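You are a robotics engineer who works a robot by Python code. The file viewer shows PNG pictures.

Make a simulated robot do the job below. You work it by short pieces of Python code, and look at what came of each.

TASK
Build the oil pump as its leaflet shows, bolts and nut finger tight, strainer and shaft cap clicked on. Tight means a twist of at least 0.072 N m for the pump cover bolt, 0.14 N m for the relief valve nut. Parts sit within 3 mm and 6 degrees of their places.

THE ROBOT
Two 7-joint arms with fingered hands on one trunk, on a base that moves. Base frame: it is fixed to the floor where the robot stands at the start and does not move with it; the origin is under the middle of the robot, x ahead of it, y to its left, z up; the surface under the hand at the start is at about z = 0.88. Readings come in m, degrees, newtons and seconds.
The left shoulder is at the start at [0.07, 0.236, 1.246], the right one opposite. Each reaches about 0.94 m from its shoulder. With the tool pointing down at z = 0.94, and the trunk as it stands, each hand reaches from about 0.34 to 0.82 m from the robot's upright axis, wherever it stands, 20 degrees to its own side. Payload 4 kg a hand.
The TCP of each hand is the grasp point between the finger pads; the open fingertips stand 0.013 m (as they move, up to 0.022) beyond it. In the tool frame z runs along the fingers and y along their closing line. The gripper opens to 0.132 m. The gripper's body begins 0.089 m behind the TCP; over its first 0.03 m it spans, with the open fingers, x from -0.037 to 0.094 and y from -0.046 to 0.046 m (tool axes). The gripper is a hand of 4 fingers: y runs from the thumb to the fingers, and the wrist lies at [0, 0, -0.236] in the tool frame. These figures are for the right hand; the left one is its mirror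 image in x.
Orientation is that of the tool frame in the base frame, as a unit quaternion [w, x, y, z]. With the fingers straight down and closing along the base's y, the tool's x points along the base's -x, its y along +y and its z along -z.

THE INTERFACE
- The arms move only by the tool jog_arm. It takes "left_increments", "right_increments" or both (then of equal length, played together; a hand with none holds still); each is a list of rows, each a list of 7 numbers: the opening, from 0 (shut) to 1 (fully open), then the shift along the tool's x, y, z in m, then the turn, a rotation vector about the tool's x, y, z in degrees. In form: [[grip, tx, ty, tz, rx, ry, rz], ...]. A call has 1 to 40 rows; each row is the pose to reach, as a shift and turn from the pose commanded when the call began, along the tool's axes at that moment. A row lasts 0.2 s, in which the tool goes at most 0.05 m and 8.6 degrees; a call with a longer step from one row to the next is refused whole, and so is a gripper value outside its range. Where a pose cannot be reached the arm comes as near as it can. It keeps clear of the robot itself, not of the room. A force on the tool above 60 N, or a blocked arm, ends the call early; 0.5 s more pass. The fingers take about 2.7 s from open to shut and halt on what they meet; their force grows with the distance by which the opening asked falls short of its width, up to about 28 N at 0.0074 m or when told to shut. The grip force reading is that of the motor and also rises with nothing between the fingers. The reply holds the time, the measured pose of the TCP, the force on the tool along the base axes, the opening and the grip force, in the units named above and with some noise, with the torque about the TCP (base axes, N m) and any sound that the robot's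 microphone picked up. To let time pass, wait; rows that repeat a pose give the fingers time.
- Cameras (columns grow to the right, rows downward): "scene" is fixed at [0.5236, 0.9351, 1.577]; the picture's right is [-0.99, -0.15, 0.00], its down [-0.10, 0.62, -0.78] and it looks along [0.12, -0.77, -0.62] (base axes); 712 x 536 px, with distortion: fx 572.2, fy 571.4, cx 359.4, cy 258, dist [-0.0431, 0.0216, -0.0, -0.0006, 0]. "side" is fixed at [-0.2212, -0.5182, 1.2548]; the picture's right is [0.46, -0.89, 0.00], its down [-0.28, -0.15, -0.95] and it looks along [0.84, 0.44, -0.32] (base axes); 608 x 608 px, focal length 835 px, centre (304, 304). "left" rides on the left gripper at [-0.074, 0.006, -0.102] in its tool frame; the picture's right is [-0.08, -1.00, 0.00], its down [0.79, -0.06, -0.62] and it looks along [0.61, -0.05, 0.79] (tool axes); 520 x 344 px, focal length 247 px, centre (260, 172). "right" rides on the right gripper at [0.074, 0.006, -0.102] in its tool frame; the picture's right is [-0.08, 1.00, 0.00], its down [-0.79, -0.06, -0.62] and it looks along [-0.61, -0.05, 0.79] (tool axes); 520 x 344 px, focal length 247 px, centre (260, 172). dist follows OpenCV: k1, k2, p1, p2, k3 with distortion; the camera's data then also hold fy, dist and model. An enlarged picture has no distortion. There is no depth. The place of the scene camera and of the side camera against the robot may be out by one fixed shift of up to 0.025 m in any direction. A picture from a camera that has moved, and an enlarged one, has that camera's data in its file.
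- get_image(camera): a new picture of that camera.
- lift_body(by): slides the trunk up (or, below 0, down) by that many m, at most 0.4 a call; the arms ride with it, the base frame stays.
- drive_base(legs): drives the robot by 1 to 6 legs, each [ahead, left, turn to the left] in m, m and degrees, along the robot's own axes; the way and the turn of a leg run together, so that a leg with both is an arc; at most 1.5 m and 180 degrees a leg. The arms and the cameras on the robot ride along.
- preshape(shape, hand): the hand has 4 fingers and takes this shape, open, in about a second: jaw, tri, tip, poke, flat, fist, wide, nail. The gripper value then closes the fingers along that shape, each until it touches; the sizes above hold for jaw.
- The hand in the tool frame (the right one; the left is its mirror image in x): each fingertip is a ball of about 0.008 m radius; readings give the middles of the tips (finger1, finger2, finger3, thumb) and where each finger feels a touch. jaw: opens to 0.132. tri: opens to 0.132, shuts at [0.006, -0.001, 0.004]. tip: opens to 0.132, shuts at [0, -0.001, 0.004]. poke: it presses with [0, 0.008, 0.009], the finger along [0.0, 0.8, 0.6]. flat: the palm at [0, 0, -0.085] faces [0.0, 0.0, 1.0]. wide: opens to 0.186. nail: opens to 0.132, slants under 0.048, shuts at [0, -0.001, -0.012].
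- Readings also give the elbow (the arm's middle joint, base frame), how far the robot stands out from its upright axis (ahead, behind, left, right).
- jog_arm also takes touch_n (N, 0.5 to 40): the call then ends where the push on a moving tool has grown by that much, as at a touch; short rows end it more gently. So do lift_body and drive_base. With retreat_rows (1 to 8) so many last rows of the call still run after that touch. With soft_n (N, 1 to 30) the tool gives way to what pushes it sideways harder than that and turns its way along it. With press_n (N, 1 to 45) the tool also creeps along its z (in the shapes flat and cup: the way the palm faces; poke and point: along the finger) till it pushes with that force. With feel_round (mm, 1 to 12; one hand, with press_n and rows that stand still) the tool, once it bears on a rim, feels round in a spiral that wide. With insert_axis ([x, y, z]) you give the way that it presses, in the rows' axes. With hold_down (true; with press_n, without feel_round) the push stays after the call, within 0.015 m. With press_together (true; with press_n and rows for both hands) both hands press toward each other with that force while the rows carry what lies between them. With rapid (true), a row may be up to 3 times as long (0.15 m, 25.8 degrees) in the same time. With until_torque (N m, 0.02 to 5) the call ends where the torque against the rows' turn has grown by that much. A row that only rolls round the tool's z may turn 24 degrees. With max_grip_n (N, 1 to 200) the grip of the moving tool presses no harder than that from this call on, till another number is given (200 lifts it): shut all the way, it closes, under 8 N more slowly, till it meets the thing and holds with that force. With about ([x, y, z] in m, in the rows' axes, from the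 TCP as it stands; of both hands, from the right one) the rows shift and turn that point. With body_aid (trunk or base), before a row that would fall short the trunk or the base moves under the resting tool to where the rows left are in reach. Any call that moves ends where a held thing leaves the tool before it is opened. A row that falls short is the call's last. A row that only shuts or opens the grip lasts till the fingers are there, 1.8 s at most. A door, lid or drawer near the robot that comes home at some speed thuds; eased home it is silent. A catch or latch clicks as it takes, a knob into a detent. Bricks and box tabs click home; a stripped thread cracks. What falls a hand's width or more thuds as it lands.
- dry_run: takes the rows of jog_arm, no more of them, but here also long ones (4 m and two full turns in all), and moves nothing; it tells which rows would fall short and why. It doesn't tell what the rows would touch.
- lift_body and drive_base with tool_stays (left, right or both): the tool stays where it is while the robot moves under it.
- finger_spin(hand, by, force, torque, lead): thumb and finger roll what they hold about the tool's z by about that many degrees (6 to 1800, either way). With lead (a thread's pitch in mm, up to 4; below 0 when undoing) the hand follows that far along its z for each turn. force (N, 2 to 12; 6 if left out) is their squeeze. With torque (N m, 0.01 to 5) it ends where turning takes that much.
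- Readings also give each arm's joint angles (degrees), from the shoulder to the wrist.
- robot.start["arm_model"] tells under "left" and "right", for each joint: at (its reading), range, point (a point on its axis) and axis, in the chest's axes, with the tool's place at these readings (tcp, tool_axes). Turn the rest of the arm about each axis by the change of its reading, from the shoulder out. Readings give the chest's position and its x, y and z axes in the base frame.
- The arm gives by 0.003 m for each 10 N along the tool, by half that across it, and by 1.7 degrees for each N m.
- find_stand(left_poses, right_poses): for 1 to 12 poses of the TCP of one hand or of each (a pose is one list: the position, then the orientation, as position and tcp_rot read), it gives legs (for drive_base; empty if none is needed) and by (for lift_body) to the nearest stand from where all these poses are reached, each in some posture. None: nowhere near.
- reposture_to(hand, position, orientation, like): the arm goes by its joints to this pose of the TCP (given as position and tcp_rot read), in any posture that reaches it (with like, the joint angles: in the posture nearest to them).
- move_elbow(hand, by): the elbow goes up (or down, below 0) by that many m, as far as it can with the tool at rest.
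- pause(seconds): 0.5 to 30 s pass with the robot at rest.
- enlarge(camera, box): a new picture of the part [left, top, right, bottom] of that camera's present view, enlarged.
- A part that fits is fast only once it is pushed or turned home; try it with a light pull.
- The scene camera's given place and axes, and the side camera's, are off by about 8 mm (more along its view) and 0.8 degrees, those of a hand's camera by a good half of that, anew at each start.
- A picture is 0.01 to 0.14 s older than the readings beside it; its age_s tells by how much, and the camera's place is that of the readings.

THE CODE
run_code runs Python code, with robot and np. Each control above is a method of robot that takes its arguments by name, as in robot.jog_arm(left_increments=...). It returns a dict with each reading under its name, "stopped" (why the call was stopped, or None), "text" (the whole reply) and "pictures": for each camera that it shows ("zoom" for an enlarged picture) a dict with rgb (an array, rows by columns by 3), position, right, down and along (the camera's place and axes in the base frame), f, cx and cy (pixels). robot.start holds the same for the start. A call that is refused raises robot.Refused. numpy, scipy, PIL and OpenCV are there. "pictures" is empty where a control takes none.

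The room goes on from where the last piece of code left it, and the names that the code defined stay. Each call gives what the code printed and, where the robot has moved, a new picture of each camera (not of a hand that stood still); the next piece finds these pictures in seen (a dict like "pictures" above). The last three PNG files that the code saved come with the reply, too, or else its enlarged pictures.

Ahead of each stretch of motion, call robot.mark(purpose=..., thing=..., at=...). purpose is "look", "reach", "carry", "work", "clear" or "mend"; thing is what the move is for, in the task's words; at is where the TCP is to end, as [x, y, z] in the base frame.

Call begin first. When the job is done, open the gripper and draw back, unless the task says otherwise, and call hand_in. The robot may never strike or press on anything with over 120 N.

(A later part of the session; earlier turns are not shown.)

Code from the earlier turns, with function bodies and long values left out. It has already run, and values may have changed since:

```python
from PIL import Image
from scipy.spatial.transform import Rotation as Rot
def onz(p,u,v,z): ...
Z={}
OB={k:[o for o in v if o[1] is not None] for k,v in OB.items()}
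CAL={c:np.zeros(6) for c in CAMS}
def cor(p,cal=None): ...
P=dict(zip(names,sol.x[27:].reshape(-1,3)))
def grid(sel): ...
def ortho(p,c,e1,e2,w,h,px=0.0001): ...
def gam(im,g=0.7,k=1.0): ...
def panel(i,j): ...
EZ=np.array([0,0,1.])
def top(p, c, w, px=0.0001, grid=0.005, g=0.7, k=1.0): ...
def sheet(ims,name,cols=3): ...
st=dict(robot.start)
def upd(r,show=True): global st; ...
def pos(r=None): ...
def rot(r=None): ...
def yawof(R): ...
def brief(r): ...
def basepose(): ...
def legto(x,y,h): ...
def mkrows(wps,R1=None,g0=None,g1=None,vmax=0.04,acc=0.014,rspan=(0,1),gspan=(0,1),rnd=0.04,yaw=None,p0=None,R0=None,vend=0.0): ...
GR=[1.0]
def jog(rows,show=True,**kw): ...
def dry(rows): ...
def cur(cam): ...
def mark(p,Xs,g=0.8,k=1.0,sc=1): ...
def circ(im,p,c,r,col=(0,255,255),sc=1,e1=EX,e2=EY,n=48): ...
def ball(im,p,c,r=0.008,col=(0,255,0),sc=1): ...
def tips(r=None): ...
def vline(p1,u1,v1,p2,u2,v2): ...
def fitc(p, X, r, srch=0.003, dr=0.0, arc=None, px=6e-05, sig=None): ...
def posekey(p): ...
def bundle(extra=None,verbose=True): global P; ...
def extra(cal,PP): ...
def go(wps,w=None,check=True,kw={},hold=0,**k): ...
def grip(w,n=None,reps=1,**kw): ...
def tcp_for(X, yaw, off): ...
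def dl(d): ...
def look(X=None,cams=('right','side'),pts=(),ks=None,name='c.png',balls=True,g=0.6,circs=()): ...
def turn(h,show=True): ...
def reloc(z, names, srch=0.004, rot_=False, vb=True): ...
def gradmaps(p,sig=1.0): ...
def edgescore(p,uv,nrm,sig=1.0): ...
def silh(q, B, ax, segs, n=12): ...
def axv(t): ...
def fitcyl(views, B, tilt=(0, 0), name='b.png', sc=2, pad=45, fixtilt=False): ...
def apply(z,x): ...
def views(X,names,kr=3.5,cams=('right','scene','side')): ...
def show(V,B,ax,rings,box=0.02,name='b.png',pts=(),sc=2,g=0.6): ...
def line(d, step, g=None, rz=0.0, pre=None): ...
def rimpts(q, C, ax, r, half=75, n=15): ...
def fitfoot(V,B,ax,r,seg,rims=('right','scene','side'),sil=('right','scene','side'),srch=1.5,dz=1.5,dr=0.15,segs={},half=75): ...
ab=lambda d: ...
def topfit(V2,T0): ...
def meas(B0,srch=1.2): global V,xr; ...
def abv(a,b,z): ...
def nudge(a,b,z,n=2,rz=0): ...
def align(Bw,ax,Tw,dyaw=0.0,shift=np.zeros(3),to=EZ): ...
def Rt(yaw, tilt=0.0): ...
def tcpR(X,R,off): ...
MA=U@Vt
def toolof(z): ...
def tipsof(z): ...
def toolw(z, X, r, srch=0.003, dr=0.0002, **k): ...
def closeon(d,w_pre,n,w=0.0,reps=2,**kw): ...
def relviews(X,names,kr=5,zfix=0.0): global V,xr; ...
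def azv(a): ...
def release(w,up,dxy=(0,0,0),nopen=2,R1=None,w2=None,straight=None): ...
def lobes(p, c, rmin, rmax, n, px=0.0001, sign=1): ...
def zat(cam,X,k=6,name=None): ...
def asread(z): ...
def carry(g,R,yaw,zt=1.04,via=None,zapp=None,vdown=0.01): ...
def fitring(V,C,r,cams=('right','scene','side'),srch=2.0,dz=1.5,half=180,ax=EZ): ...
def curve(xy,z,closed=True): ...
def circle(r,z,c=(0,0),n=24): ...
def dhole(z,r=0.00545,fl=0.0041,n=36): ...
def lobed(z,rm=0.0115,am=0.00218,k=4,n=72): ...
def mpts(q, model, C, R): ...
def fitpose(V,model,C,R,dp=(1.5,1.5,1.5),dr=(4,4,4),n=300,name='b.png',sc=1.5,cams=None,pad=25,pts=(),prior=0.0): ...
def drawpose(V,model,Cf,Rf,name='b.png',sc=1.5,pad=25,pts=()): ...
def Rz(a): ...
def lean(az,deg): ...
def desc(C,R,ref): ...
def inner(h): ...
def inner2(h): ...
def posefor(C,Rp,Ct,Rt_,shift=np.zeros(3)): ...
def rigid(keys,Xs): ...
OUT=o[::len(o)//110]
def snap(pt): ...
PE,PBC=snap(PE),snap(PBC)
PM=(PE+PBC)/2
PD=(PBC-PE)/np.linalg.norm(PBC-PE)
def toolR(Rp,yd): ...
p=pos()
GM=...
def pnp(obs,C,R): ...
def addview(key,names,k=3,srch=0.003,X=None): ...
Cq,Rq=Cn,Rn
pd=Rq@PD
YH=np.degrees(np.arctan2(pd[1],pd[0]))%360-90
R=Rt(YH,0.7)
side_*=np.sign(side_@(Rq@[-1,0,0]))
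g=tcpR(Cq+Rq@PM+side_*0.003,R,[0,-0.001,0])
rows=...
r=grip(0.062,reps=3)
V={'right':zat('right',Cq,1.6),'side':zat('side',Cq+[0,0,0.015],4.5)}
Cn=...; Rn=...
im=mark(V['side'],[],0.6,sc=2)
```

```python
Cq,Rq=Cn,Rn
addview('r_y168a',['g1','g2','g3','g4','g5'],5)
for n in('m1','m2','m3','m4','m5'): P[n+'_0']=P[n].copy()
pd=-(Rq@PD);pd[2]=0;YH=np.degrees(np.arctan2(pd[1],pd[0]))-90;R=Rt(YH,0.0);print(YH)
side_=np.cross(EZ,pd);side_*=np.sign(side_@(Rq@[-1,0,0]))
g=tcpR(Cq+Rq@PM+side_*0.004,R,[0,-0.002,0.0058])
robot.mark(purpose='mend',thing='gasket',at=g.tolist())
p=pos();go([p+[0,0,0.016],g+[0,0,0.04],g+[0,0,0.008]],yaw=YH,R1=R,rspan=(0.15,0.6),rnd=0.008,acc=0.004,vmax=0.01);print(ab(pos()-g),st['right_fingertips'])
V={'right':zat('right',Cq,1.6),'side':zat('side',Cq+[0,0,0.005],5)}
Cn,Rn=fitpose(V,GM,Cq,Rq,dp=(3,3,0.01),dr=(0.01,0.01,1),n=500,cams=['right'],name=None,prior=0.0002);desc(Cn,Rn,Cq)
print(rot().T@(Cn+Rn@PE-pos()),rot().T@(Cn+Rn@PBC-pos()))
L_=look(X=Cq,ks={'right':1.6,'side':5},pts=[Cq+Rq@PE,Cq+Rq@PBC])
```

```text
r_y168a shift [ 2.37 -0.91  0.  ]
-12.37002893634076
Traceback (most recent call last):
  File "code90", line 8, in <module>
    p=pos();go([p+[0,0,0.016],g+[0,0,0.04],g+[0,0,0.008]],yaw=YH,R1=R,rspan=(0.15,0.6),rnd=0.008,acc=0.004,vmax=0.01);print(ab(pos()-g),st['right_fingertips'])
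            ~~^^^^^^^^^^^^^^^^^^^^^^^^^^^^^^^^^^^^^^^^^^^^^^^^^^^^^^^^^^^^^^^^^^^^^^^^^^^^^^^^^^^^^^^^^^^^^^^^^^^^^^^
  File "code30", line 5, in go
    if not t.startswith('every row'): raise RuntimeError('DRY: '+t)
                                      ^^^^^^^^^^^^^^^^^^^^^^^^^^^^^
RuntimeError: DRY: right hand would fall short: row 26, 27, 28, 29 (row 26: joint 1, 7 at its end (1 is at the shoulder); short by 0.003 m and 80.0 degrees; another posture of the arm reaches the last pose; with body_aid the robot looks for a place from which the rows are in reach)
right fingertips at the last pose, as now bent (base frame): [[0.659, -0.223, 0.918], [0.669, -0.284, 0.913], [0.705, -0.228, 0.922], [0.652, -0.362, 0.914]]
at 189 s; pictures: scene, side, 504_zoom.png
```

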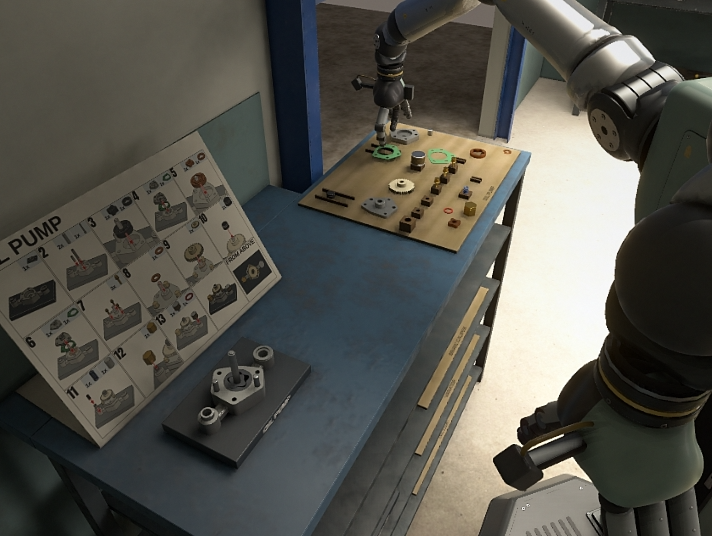

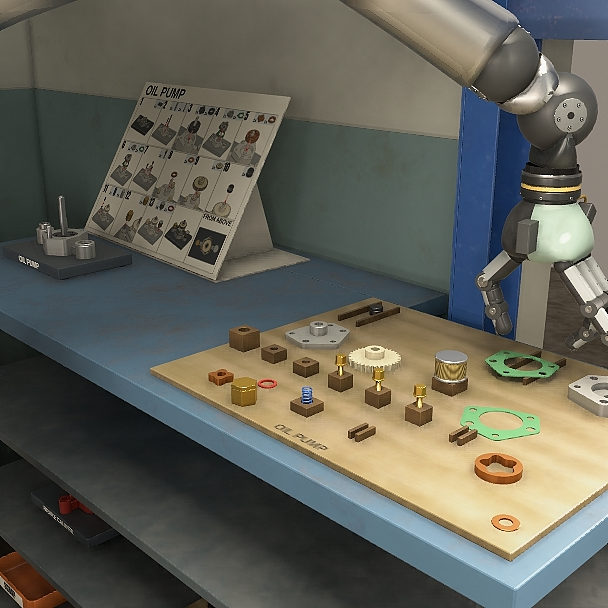

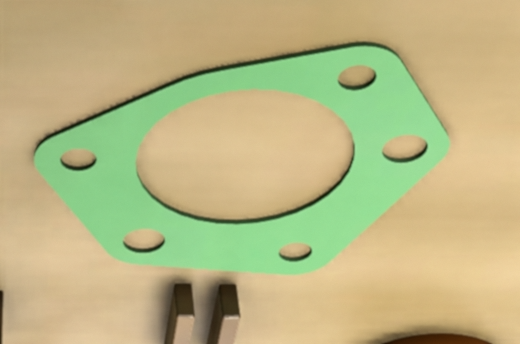

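```python
_mk=mkrows
def mkrows(*a,**k):
    rows=_mk(*a,**k);prev=np.zeros(3)
    for r in rows:
        v=np.array(r[4:]);n=np.linalg.norm(v)
        if n>1e-6:
            alt=v/n*(n-360)
            if np.linalg.norm(alt-prev)<np.linalg.norm(v-prev): v=alt
        r[4:]=map(float,v);prev=v
    return rows
CAL0={k:v.copy() for k,v in CAL.items()};P0={k:v.copy() for k,v in P.items()}
# how far is each stored hand view off, with the reading's position?
for k in Z:
    if Z[k]['cam']=='right' and 'st' in Z[k]:
        ob=[(n,u,v) for n in OB for kk,u,v in OB[n] if kk==k]
        if not ob: continue
        z=dict(Z[k]);p_,R_=toolof(z);z['position']=np.array(z['position'])+np.array(z['st']['right_position'])-p_
        d=np.mean([P[n]-onz(cor(z),u,v,P[n][2]) for n,u,v in ob],0);print(k,len(ob),'yaw %.0f'%yawof(R_),'ab',ab(d),'tool',(R_.T@d*1000).round(1))
p=pos();go([p+[0,0,0.016],g+[0,0,0.04],g+[0,0,0.008]],yaw=YH,R1=R,rspan=(0.15,0.6),rnd=0.008,acc=0.004,vmax=0.01);print(ab(pos()-g),st['right_fingertips'])
V={'right':zat('right',Cq,1.6),'side':zat('side',Cq+[0,0,0.005],5)}
Cn,Rn=fitpose(V,GM,Cq,Rq,dp=(3,3,0.01),dr=(0.01,0.01,1),n=500,cams=['right'],name=None,prior=0.0002);desc(Cn,Rn,Cq)
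print(rot().T@(Cn+Rn@PE-pos()),rot().T@(Cn+Rn@PBC-pos()))
L_=look(X=Cq,ks={'right':1.6,'side':5},pts=[Cq+Rq@PE,Cq+Rq@PBC])
```

```text
r_body1 7 yaw 27 ab [-0.4  -2.32  0.  ] tool [ 1.9 -1.3  0. ]
r_sh1 7 yaw -19 ab [-1.99  1.81  0.  ] tool [ 2.   1.8 -0. ]
r_sh1b 1 yaw -19 ab [-0.98  2.17  0.  ] tool [ 1.   2.2 -0. ]
r_sh1c 1 yaw -19 ab [-2.06  2.72  0.  ] tool [ 2.1  2.7 -0. ]
r_y71a 1 yaw 71 ab [ 1.08 -4.09  0.  ] tool [ 4.1 -1.1 -0. ]
r_y194a 5 yaw -166 ab [3.39 0.13 0.  ] tool [2.9 1.7 0. ]
r_y194b 3 yaw -166 ab [2.85 0.63 0.  ] tool [2.7 1.  0. ]
r_y168a 5 yaw 168 ab [ 2.58 -0.66  0.  ] tool [2.5 1.  0. ]
t 195.7 p [ 0.6609 -0.3229  0.9112] yaw -12.2 tilt [-0.13 -0.1 ] F [0.7, 0.1, -0.4] w 0.062 gf 0.0 | stop: None
    ["right joints allow a turn about the tool's z of: [180.0, -270.0]"]
[1.26 0.86 7.4 ] [[0.0237, 0.0976, -0.0082], [0.0, 0.0392, -0.0016], [-0.023, 0.099, -0.0103], [0.0, -0.0408, -0.0024]]
at [ 1.38 -0.68  0.  ] lean 0.0 toward -132 turn 314.3
[-0.004   0.0332  0.0131] [-0.0039 -0.0402  0.0133]
at 196 s; pictures: scene, right, side, c.png
```

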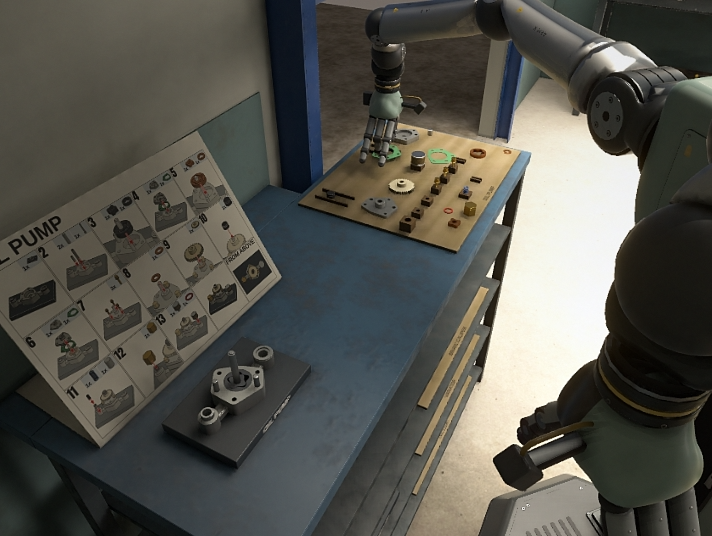

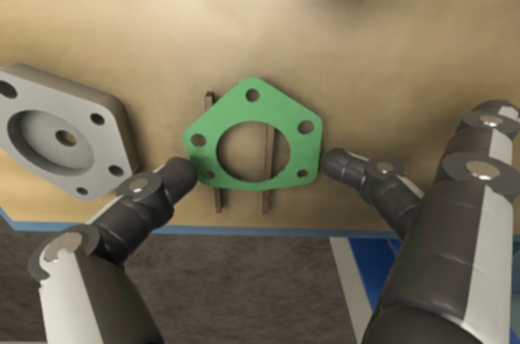

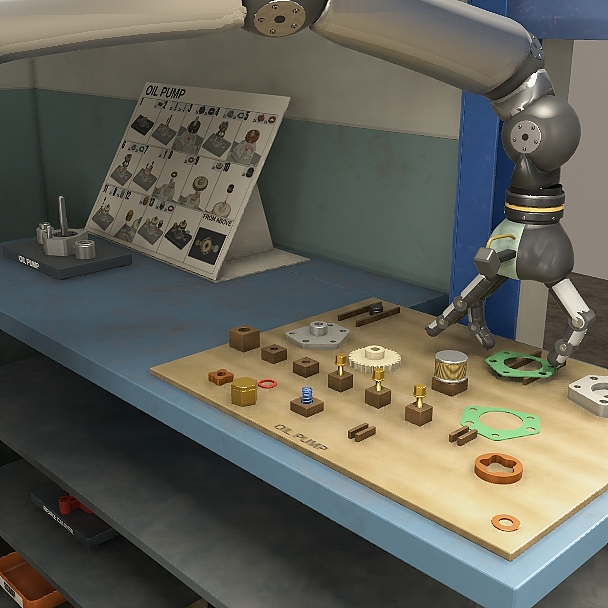

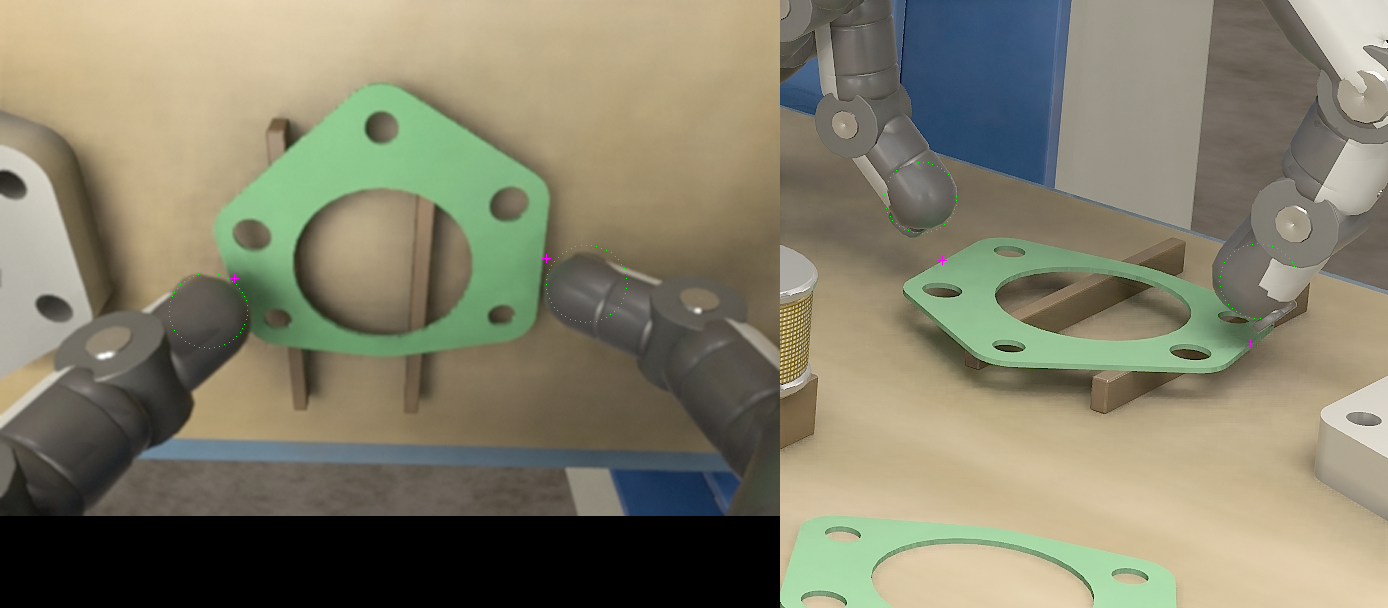

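```python
CAL['right'][3:]+=MA.T@np.array([0.0015,0.0003,0])
def tv(x,y,z): return rot()@np.array([x,y,z])*1e-3
z0=pos()[2]
r=jog(line([0,0,-0.010],0.001,pre=tv(1.0,-1.0,2)),touch_n=1.5);print(pos()[2]-z0)
L_=look(X=Cq,ks={'right':1.6,'side':5},name='a.png')
```

```text
t 198.5 p [ 0.6614 -0.3241  0.9028] yaw -12.2 tilt [-0.25 -0.2 ] F [0.0, 0.8, 1.2] w 0.0619 gf 0.0 | stop: stopped in row 12 (right hand): the force on the tool changed by as much as was asked; the commanded pose now lies on the row's line, as far along as the tool got
    ['right_touch: [-, -, -, [-0.0002, -0.0387, 0.0061]]', "right joints allow a turn about the tool's z of: [190.0, -270.0]", "stopped in row 12 (right hand): the force on the tool changed by as much as was asked; the commanded pose now lies on the row's line, as far along as the tool got"]
-0.008399999999999963
at 199 s; pictures: scene, right, side, a.png
```

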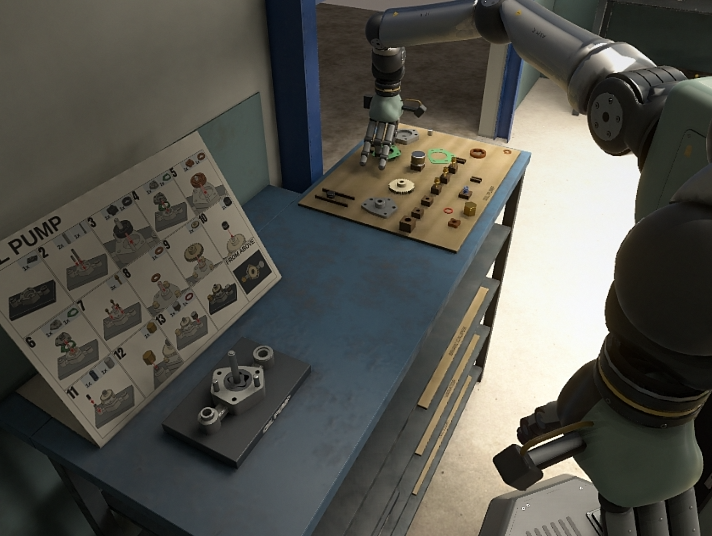

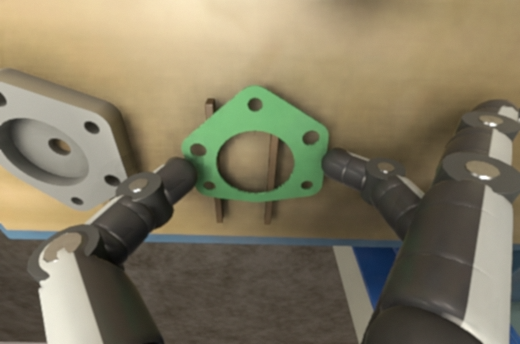

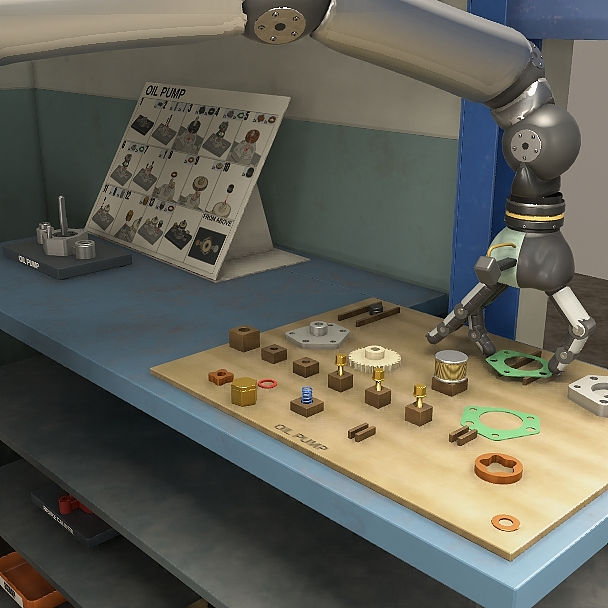

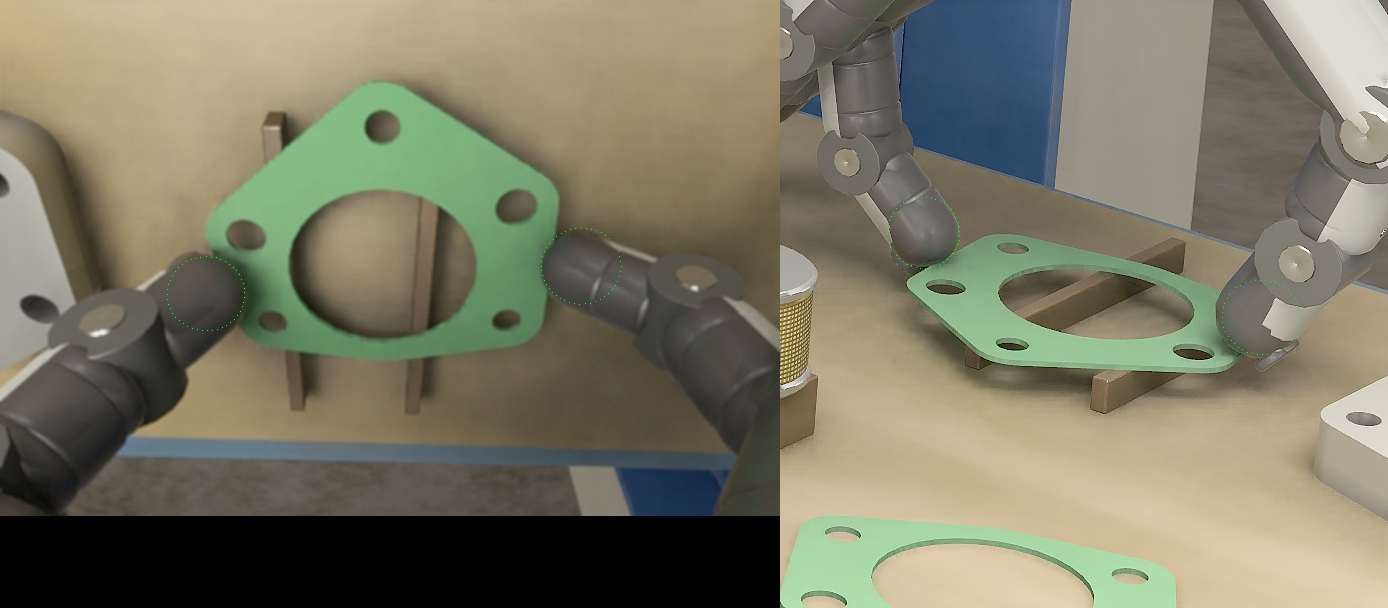

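```python
import inspect
print(pos(), yawof(rot()), GR)
print(Cq,Rq)
print(OUT if len(OUT)<30 else len(OUT))
print(PE,PBC,PM,PD)
```

```text
[ 0.6614 -0.3241  0.9028] -12.17356827835701 [0.46969696969696967]
[ 0.6602 -0.3249  0.898 ] [[ 0.6972  0.7169 -0.0005]
 [-0.7169  0.6972 -0.0006]
 [-0.      0.0007  1.    ]]
111
[-0.0174  0.0317  0.    ] [ 0.023  -0.0295  0.    ] [0.0028 0.0011 0.    ] [ 0.5509 -0.8346  0.    ]
at 199 s; pictures: none, as the robot has not moved
```

```python
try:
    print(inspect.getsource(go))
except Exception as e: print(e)
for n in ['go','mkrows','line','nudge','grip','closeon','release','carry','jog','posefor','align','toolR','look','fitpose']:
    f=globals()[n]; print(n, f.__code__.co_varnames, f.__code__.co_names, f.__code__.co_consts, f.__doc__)
r=look(Cq,ks=None,name='c.png')
print(tips())
print({k:v for k,v in st.items() if k not in('text','pictures')})
```

```text
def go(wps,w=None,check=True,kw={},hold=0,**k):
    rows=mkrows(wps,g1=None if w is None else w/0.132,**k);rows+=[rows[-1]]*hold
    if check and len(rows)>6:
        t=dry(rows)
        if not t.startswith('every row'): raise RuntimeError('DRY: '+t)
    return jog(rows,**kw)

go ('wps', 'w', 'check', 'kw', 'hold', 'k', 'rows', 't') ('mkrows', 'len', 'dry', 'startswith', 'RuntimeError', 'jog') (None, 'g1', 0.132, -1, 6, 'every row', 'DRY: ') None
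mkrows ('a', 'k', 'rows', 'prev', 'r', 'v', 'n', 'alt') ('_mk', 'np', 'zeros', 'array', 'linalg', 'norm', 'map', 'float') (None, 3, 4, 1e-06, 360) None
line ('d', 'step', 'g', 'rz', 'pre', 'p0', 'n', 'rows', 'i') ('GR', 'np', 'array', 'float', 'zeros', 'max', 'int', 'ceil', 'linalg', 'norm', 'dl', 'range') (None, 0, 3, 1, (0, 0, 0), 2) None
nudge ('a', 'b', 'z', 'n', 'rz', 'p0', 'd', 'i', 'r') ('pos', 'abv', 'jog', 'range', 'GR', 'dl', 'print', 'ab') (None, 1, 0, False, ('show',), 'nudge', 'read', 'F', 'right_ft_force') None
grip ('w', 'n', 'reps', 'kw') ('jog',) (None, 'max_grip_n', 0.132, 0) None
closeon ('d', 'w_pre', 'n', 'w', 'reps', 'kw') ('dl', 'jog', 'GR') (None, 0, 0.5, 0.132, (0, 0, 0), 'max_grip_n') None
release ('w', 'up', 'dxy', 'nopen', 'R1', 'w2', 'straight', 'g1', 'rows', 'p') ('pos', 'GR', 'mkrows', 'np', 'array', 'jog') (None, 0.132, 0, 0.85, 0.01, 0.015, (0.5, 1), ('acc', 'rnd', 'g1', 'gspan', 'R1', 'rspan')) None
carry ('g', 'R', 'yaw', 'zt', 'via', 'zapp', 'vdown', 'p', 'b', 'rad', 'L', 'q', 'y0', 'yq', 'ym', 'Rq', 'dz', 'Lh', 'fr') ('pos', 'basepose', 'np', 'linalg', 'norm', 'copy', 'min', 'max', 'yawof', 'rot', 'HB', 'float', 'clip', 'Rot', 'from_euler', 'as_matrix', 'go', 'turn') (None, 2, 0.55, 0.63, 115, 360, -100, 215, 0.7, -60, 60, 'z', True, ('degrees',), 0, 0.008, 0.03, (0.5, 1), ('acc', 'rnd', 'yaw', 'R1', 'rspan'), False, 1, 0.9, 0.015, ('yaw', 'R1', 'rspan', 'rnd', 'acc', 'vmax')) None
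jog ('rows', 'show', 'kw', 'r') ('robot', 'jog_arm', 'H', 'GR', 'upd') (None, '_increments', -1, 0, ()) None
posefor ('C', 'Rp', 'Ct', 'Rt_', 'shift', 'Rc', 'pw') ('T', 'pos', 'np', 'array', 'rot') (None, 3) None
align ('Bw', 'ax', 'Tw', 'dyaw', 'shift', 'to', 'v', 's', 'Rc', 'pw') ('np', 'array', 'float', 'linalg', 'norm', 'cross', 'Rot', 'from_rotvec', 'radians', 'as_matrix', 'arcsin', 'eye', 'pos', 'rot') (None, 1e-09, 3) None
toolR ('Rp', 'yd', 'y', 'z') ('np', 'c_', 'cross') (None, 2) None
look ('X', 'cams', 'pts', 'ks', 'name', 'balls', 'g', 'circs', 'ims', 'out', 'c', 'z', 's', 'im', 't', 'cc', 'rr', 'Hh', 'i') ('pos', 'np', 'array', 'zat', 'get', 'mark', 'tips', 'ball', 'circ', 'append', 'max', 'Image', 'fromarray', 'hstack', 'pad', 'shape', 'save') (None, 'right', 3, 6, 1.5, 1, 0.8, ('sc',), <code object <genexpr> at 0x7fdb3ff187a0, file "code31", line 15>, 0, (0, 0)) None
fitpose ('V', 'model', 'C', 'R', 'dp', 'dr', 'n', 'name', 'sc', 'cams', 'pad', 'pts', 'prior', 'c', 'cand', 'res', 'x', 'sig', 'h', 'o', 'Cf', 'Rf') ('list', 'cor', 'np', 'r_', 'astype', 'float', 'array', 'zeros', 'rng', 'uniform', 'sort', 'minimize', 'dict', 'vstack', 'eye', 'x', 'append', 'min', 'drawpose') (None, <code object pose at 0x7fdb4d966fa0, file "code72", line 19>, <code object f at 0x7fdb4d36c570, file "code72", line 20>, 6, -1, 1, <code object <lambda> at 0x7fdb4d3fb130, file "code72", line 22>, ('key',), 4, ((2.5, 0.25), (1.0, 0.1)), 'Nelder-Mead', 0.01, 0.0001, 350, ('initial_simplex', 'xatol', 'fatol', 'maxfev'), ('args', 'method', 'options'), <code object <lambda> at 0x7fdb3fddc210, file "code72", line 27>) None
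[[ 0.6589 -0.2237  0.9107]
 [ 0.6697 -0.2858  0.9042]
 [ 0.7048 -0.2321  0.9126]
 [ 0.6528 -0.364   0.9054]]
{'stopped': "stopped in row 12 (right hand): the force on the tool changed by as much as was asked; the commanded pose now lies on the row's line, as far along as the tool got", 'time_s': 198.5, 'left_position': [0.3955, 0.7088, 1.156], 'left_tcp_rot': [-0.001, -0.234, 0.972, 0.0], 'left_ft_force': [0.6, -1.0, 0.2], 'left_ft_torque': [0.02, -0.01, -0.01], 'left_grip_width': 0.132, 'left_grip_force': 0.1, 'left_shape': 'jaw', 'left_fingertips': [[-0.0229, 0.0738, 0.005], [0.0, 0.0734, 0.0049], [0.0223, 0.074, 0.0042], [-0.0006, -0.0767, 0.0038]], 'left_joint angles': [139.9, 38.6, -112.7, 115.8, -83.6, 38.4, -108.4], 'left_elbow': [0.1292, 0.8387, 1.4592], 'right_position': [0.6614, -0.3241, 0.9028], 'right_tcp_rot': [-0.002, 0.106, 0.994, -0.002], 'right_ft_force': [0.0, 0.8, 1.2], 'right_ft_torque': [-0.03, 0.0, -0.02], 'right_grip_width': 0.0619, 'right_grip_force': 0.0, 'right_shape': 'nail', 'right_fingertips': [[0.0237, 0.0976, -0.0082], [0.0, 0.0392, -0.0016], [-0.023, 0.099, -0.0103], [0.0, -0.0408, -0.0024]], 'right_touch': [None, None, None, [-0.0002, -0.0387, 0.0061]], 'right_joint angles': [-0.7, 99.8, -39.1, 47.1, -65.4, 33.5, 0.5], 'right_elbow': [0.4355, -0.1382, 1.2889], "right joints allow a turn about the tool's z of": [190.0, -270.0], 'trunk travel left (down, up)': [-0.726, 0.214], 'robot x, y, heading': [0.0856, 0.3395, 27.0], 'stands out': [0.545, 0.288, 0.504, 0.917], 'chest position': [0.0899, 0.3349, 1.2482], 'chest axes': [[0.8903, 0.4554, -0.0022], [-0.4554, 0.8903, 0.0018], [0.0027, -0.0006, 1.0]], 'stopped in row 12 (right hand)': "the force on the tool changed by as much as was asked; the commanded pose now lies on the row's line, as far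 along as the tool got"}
at 199 s; pictures: c.png
```

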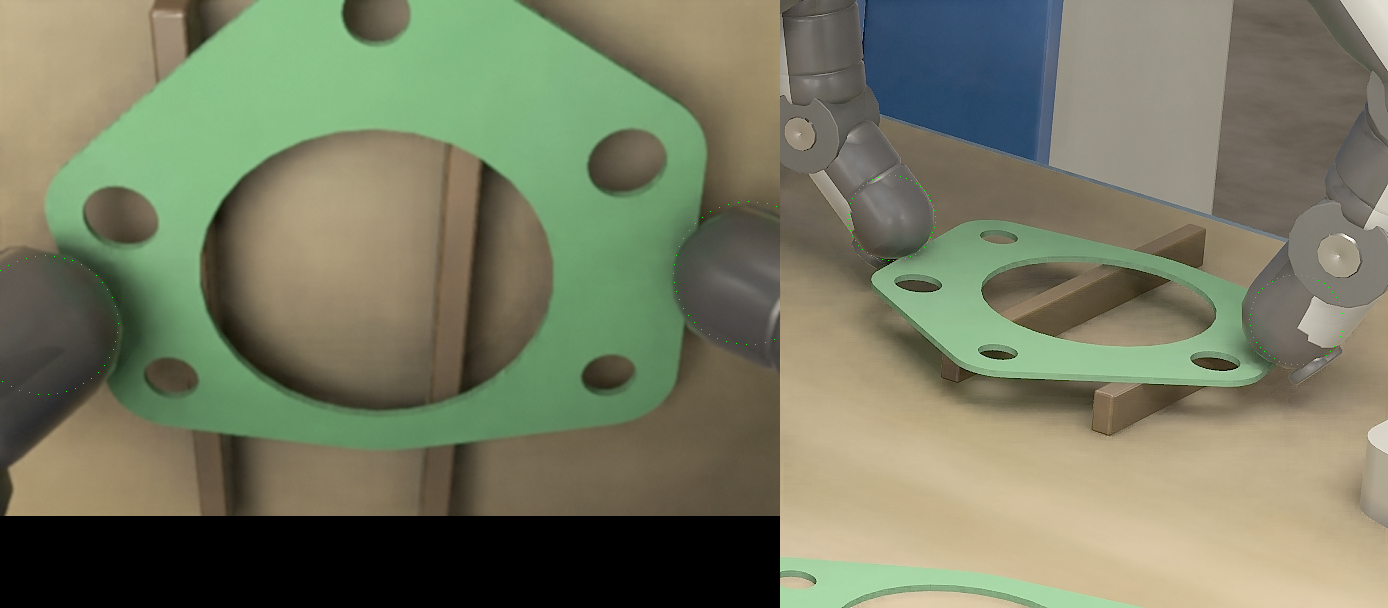

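```python
robot.mark(purpose="reach",thing="gasket",at=[0.6614,-0.3241,0.8986])
rows=[]
for w,dz in [(0.0585,1.2),(0.057,2.2),(0.0555,3.2),(0.054,4.0),(0.054,4.0)]:
    rows.append([w/0.132,0,0,dz*1e-3,0,0,0])
r=jog(rows,max_grip_n=5)
print(tips(), st['right_touch'])
r=look(Cq,ks={'right':1,'side':6},name='c.png')
```

```text
t 200.0 p [ 0.66   -0.3235  0.9017] yaw -12.2 tilt [-0.04 -0.34] F [1.6, 0.4, 5.8] w 0.0593 gf 4.9 | stop: None
    ['right_touch: [-, [0.0022, 0.034, 0.0043], -, [0.002, -0.0373, 0.0051]]', "right joints allow a turn about the tool's z of: [190.0, -270.0]"]
[[ 0.6549 -0.2373  0.9003]
 [ 0.6676 -0.2881  0.9045]
 [ 0.7008 -0.2414  0.9041]
 [ 0.6523 -0.3603  0.9069]] [None, [0.0022, 0.034, 0.0043], None, [0.002, -0.0373, 0.0051]]
at 200 s; pictures: scene, side, c.png
```

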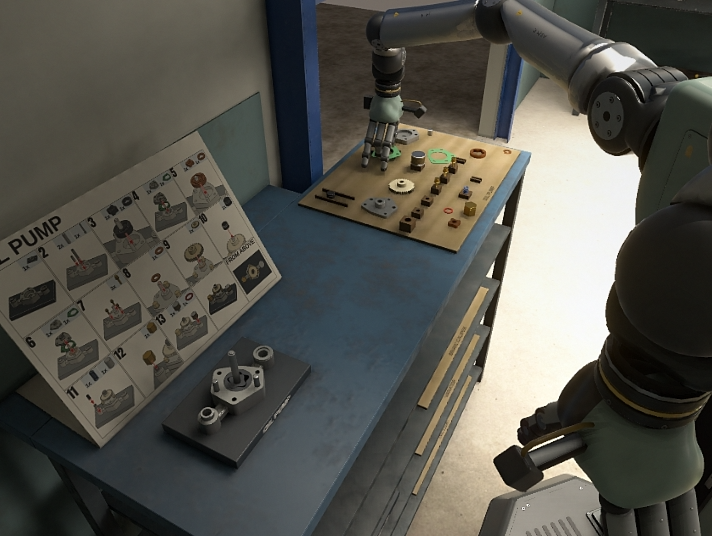

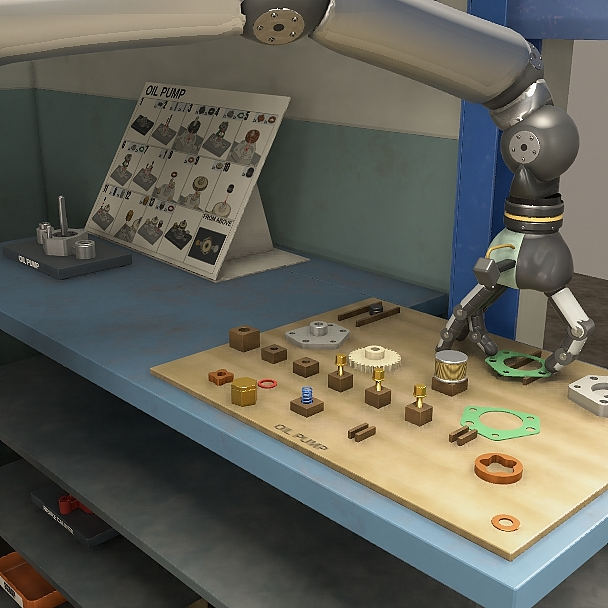

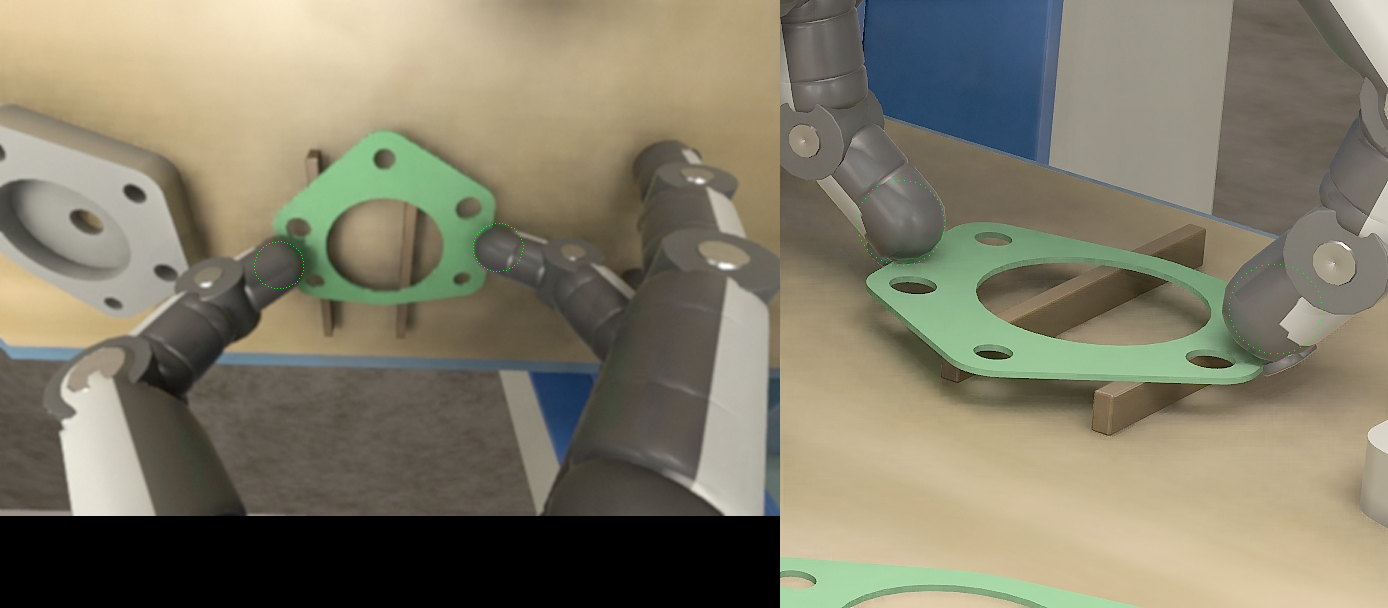

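```python
t=tips()
ims=[]
for X in (t[3],t[1]):
    z=zat('side',X+[0,0,-0.006],12); ims.append(gam(z['rgb'],0.6))
    z=zat('scene',X+[0,0,-0.006],12); ims.append(gam(z['rgb'],0.6))
sheet(ims,'c.png',2)
print(st['right_fingertips'])
```

```text
[[0.0232, 0.0832, 0.0009], [0.0, 0.0362, -0.003], [-0.0226, 0.0888, -0.0029], [-0.0002, -0.0376, -0.005]]
at 200 s; pictures: c.png
```

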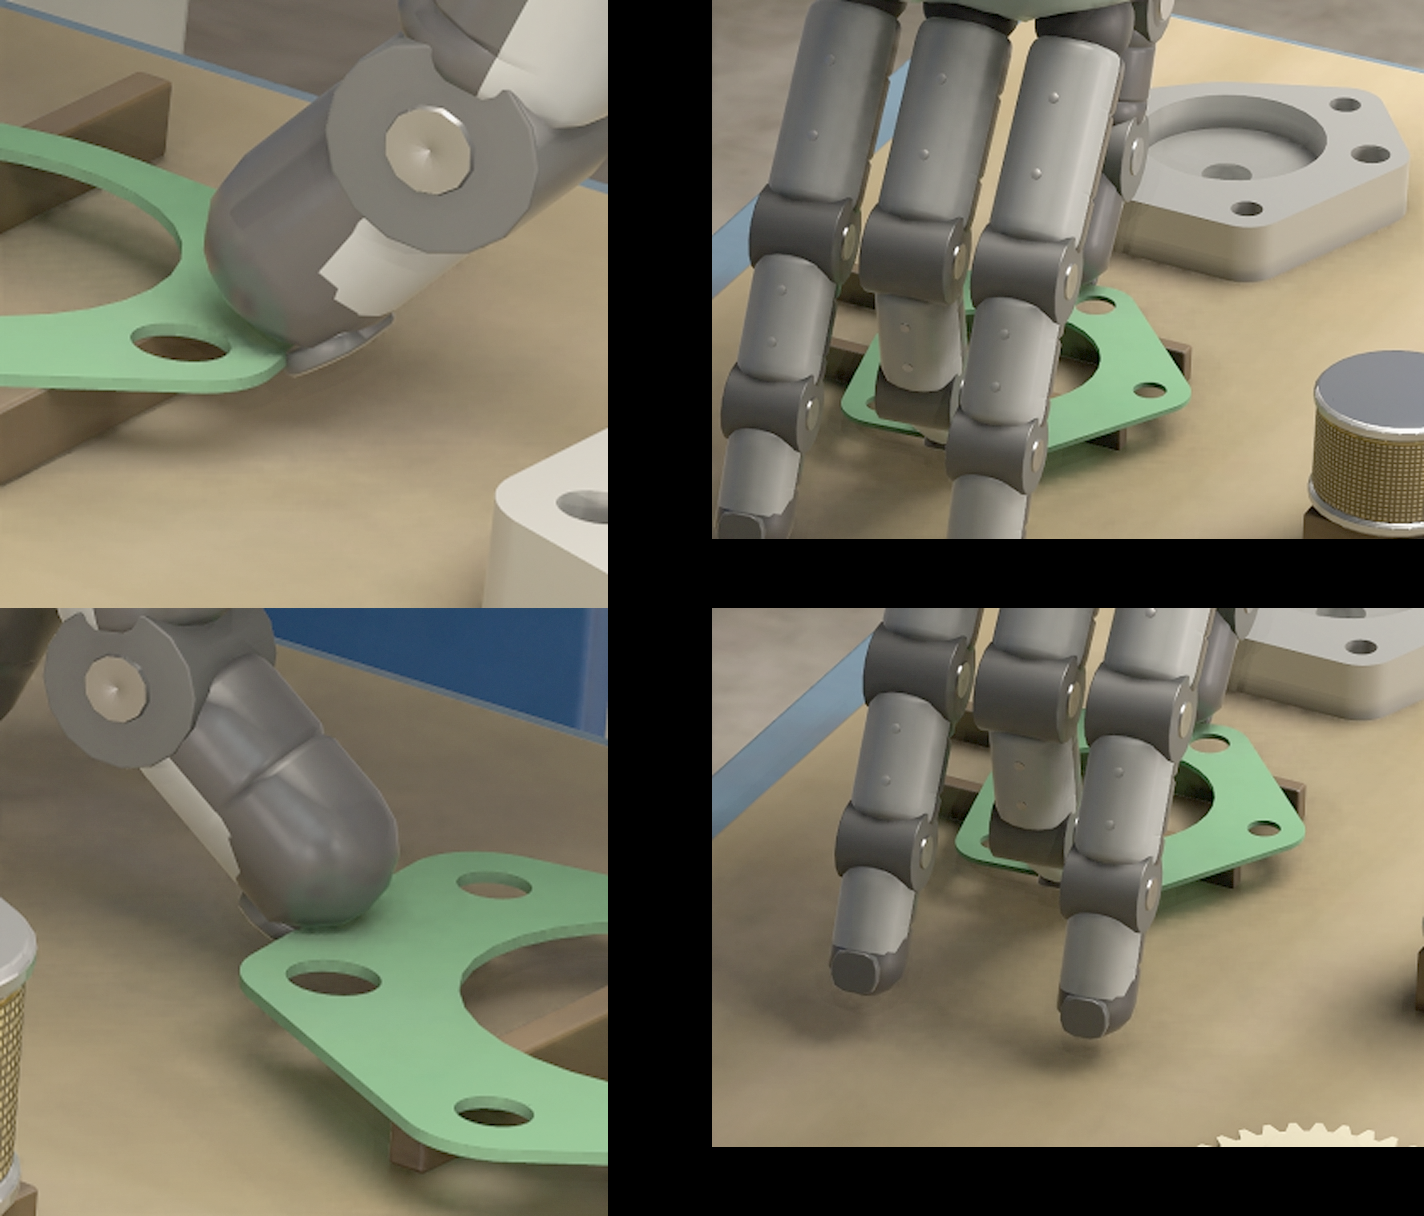

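```python
Vg={'right':zat('right',Cq,2),'side':zat('side',Cq,6)}
out=fitpose(Vg,GM,Cq,Rq,dp=(2,2,2),dr=(3,3,3),n=300)
print(out[:2] if isinstance(out,tuple) else out)
```

```text
(array([ 0.6607, -0.3245,  0.8982]), array([[ 0.6994,  0.7147,  0.0008],
       [-0.7147,  0.6994,  0.    ],
       [-0.0006, -0.0006,  1.    ]]))
at 200 s; pictures: b.png
```

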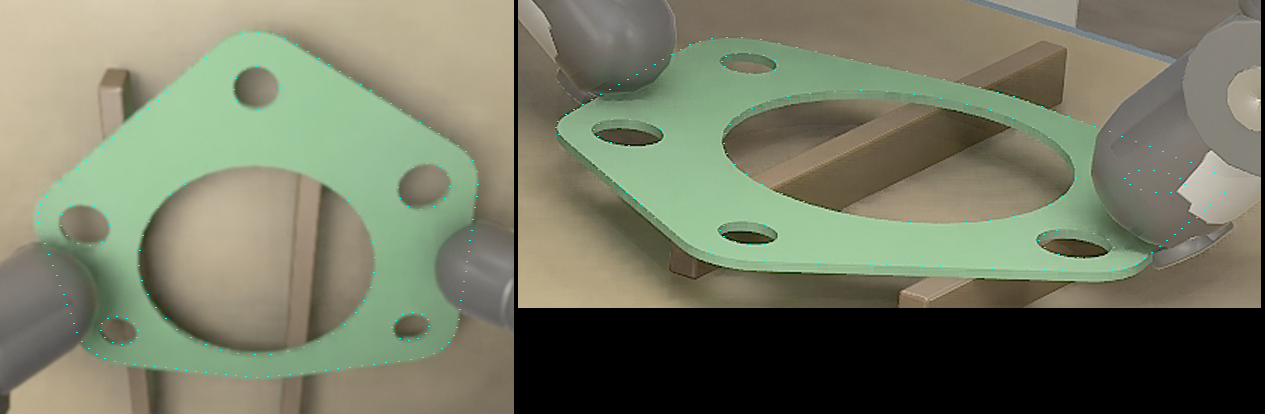

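```python
robot.mark(purpose="carry",thing="gasket",at=[0.660,-0.3235,0.911])
g=0.048/0.132
rows=[[g,0,0,0,0,0,0],[g,0,0,-0.0007,0,0,0],[g,0,0,-0.0014,0,0,0],[g,0,0,-0.0021,0,0,0],[g,0,0,-0.003,0,0,0],[g,0,0,-0.0045,0,0,0],[g,0,0,-0.007,0,0,0],[g,0,0,-0.010,0,0,0]]
r=jog(rows,max_grip_n=7)
print(st['right_fingertips'], st['right_touch'])
r=look(Cq+[0,0,0.006],ks={'right':1.5,'side':6},name='c.png')
```

```text
t 202.0 p [ 0.6609 -0.3219  0.905 ] yaw -12.2 tilt [-0.24 -0.09] F [0.0, -0.4, -0.8] w 0.039 gf 6.5 | stop: stopped in row 8 (right hand): the held thing left the tool; the commanded pose is now the measured one
    ["right joints allow a turn about the tool's z of: [190.0, -270.0]", 'stopped in row 8 (right hand): the held thing left the tool; the commanded pose is now the measured one']
Traceback (most recent call last):
  File "code98", line 6, in <module>
    print(st['right_fingertips'], st['right_touch'])
                                  ~~^^^^^^^^^^^^^^^
KeyError: 'right_touch'
at 202 s; pictures: scene, right, side
```

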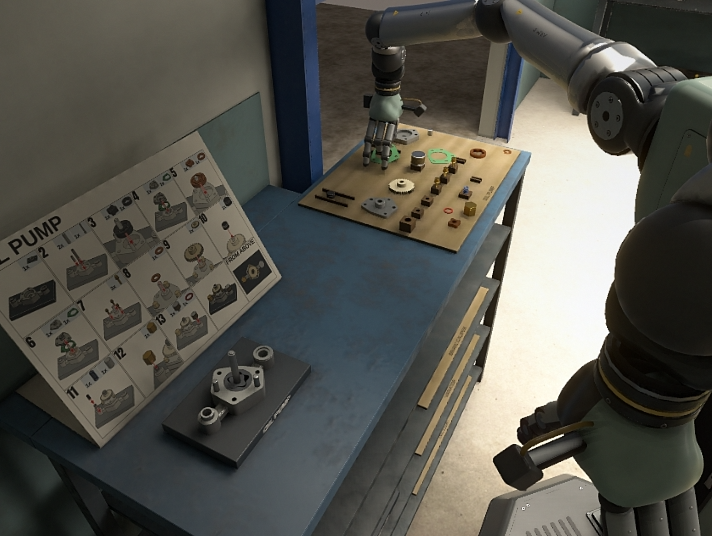

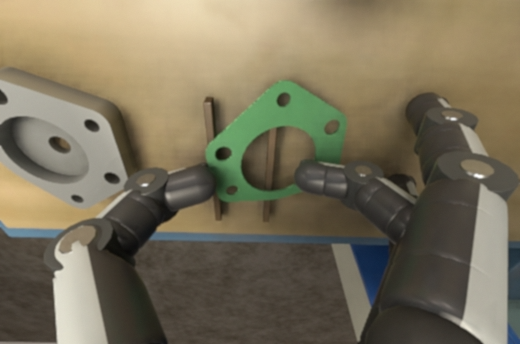

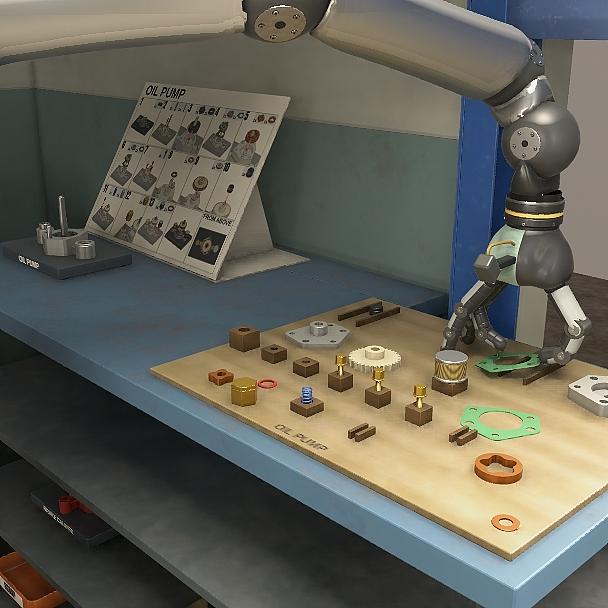

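```python
print(st['right_fingertips'], tips())
r=look(Cq+[0,0.005,0.003],ks={'right':1.5,'side':6},name='c.png')
Image.fromarray(gam(zat('scene',Cq,8)['rgb'],0.6)).save('b.png')
```

```text
[[0.0227, 0.0765, 0.0043], [-0.0001, 0.026, -0.0078], [-0.0231, 0.0765, 0.0041], [-0.0008, -0.0314, -0.0084]] [[ 0.6548 -0.2423  0.9006]
 [ 0.6665 -0.2965  0.9127]
 [ 0.6996 -0.252   0.9006]
 [ 0.6551 -0.3527  0.9135]]
at 203 s; pictures: c.png, b.png
```

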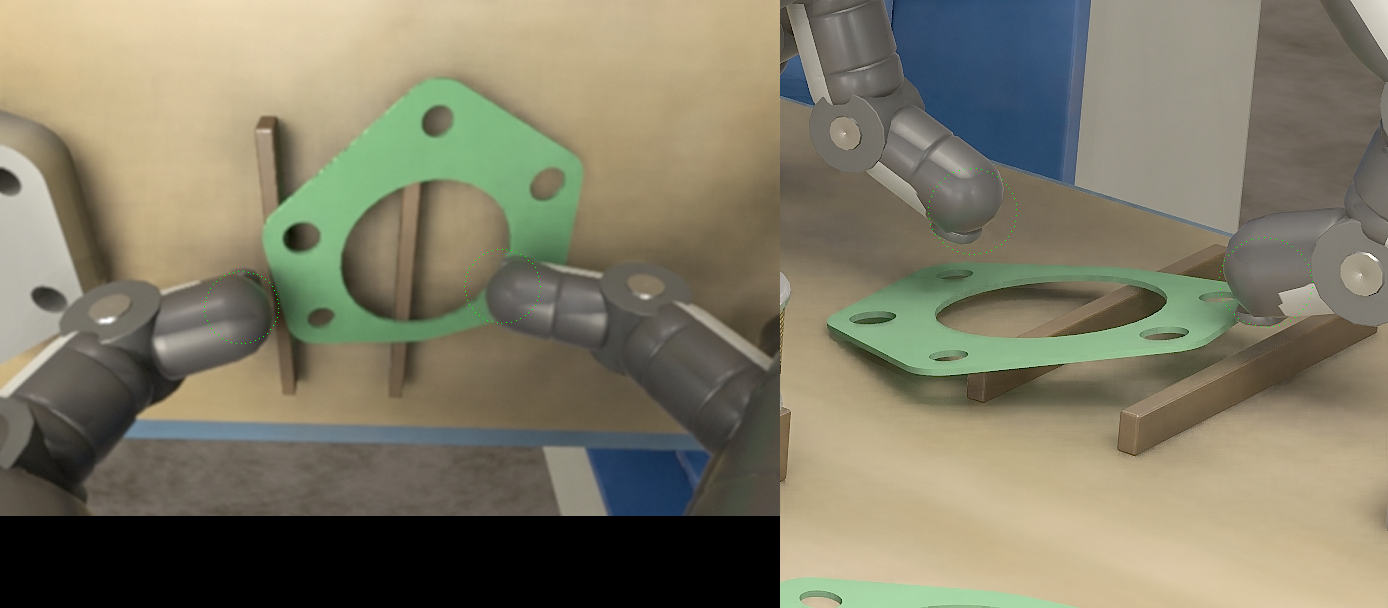

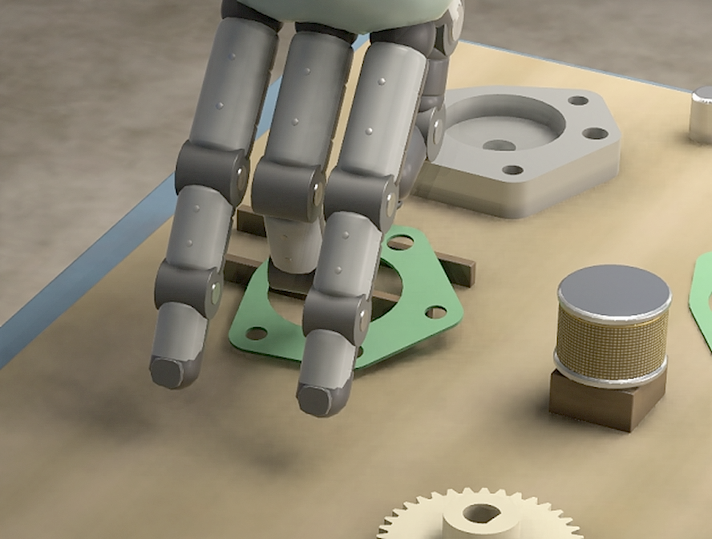

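```python
C0=Cq+np.array([0.003,0.013,0.001])
axr=np.array([np.cos(np.radians(-15)),np.sin(np.radians(-15)),0])
R0=Rot.from_rotvec(-np.radians(12)*axr).as_matrix()@Rq
Vg={'right':zat('right',C0,2),'side':zat('side',C0,6),'scene':zat('scene',C0,8)}
out=fitpose(Vg,GM,C0,R0,dp=(5,5,3),dr=(5,5,8),n=1500)
print(out[0],out[1]); print(desc(out[0],out[1],Cq))
t=tips()
ims=[gam(zat('side',X+[0,0,-0.004],14)['rgb'],0.6) for X in (t[1],t[3])]
sheet(ims,'c.png',2)
```

```text
[ 0.6634 -0.3111  0.8972] [[ 0.6979  0.7132  0.0654]
 [-0.7108  0.6786  0.1851]
 [ 0.0877 -0.1757  0.9805]]
at [-1.25 14.08 -0.76] lean 11.3 toward 71 turn 314.0
None
at 203 s; pictures: b.png, c.png
```

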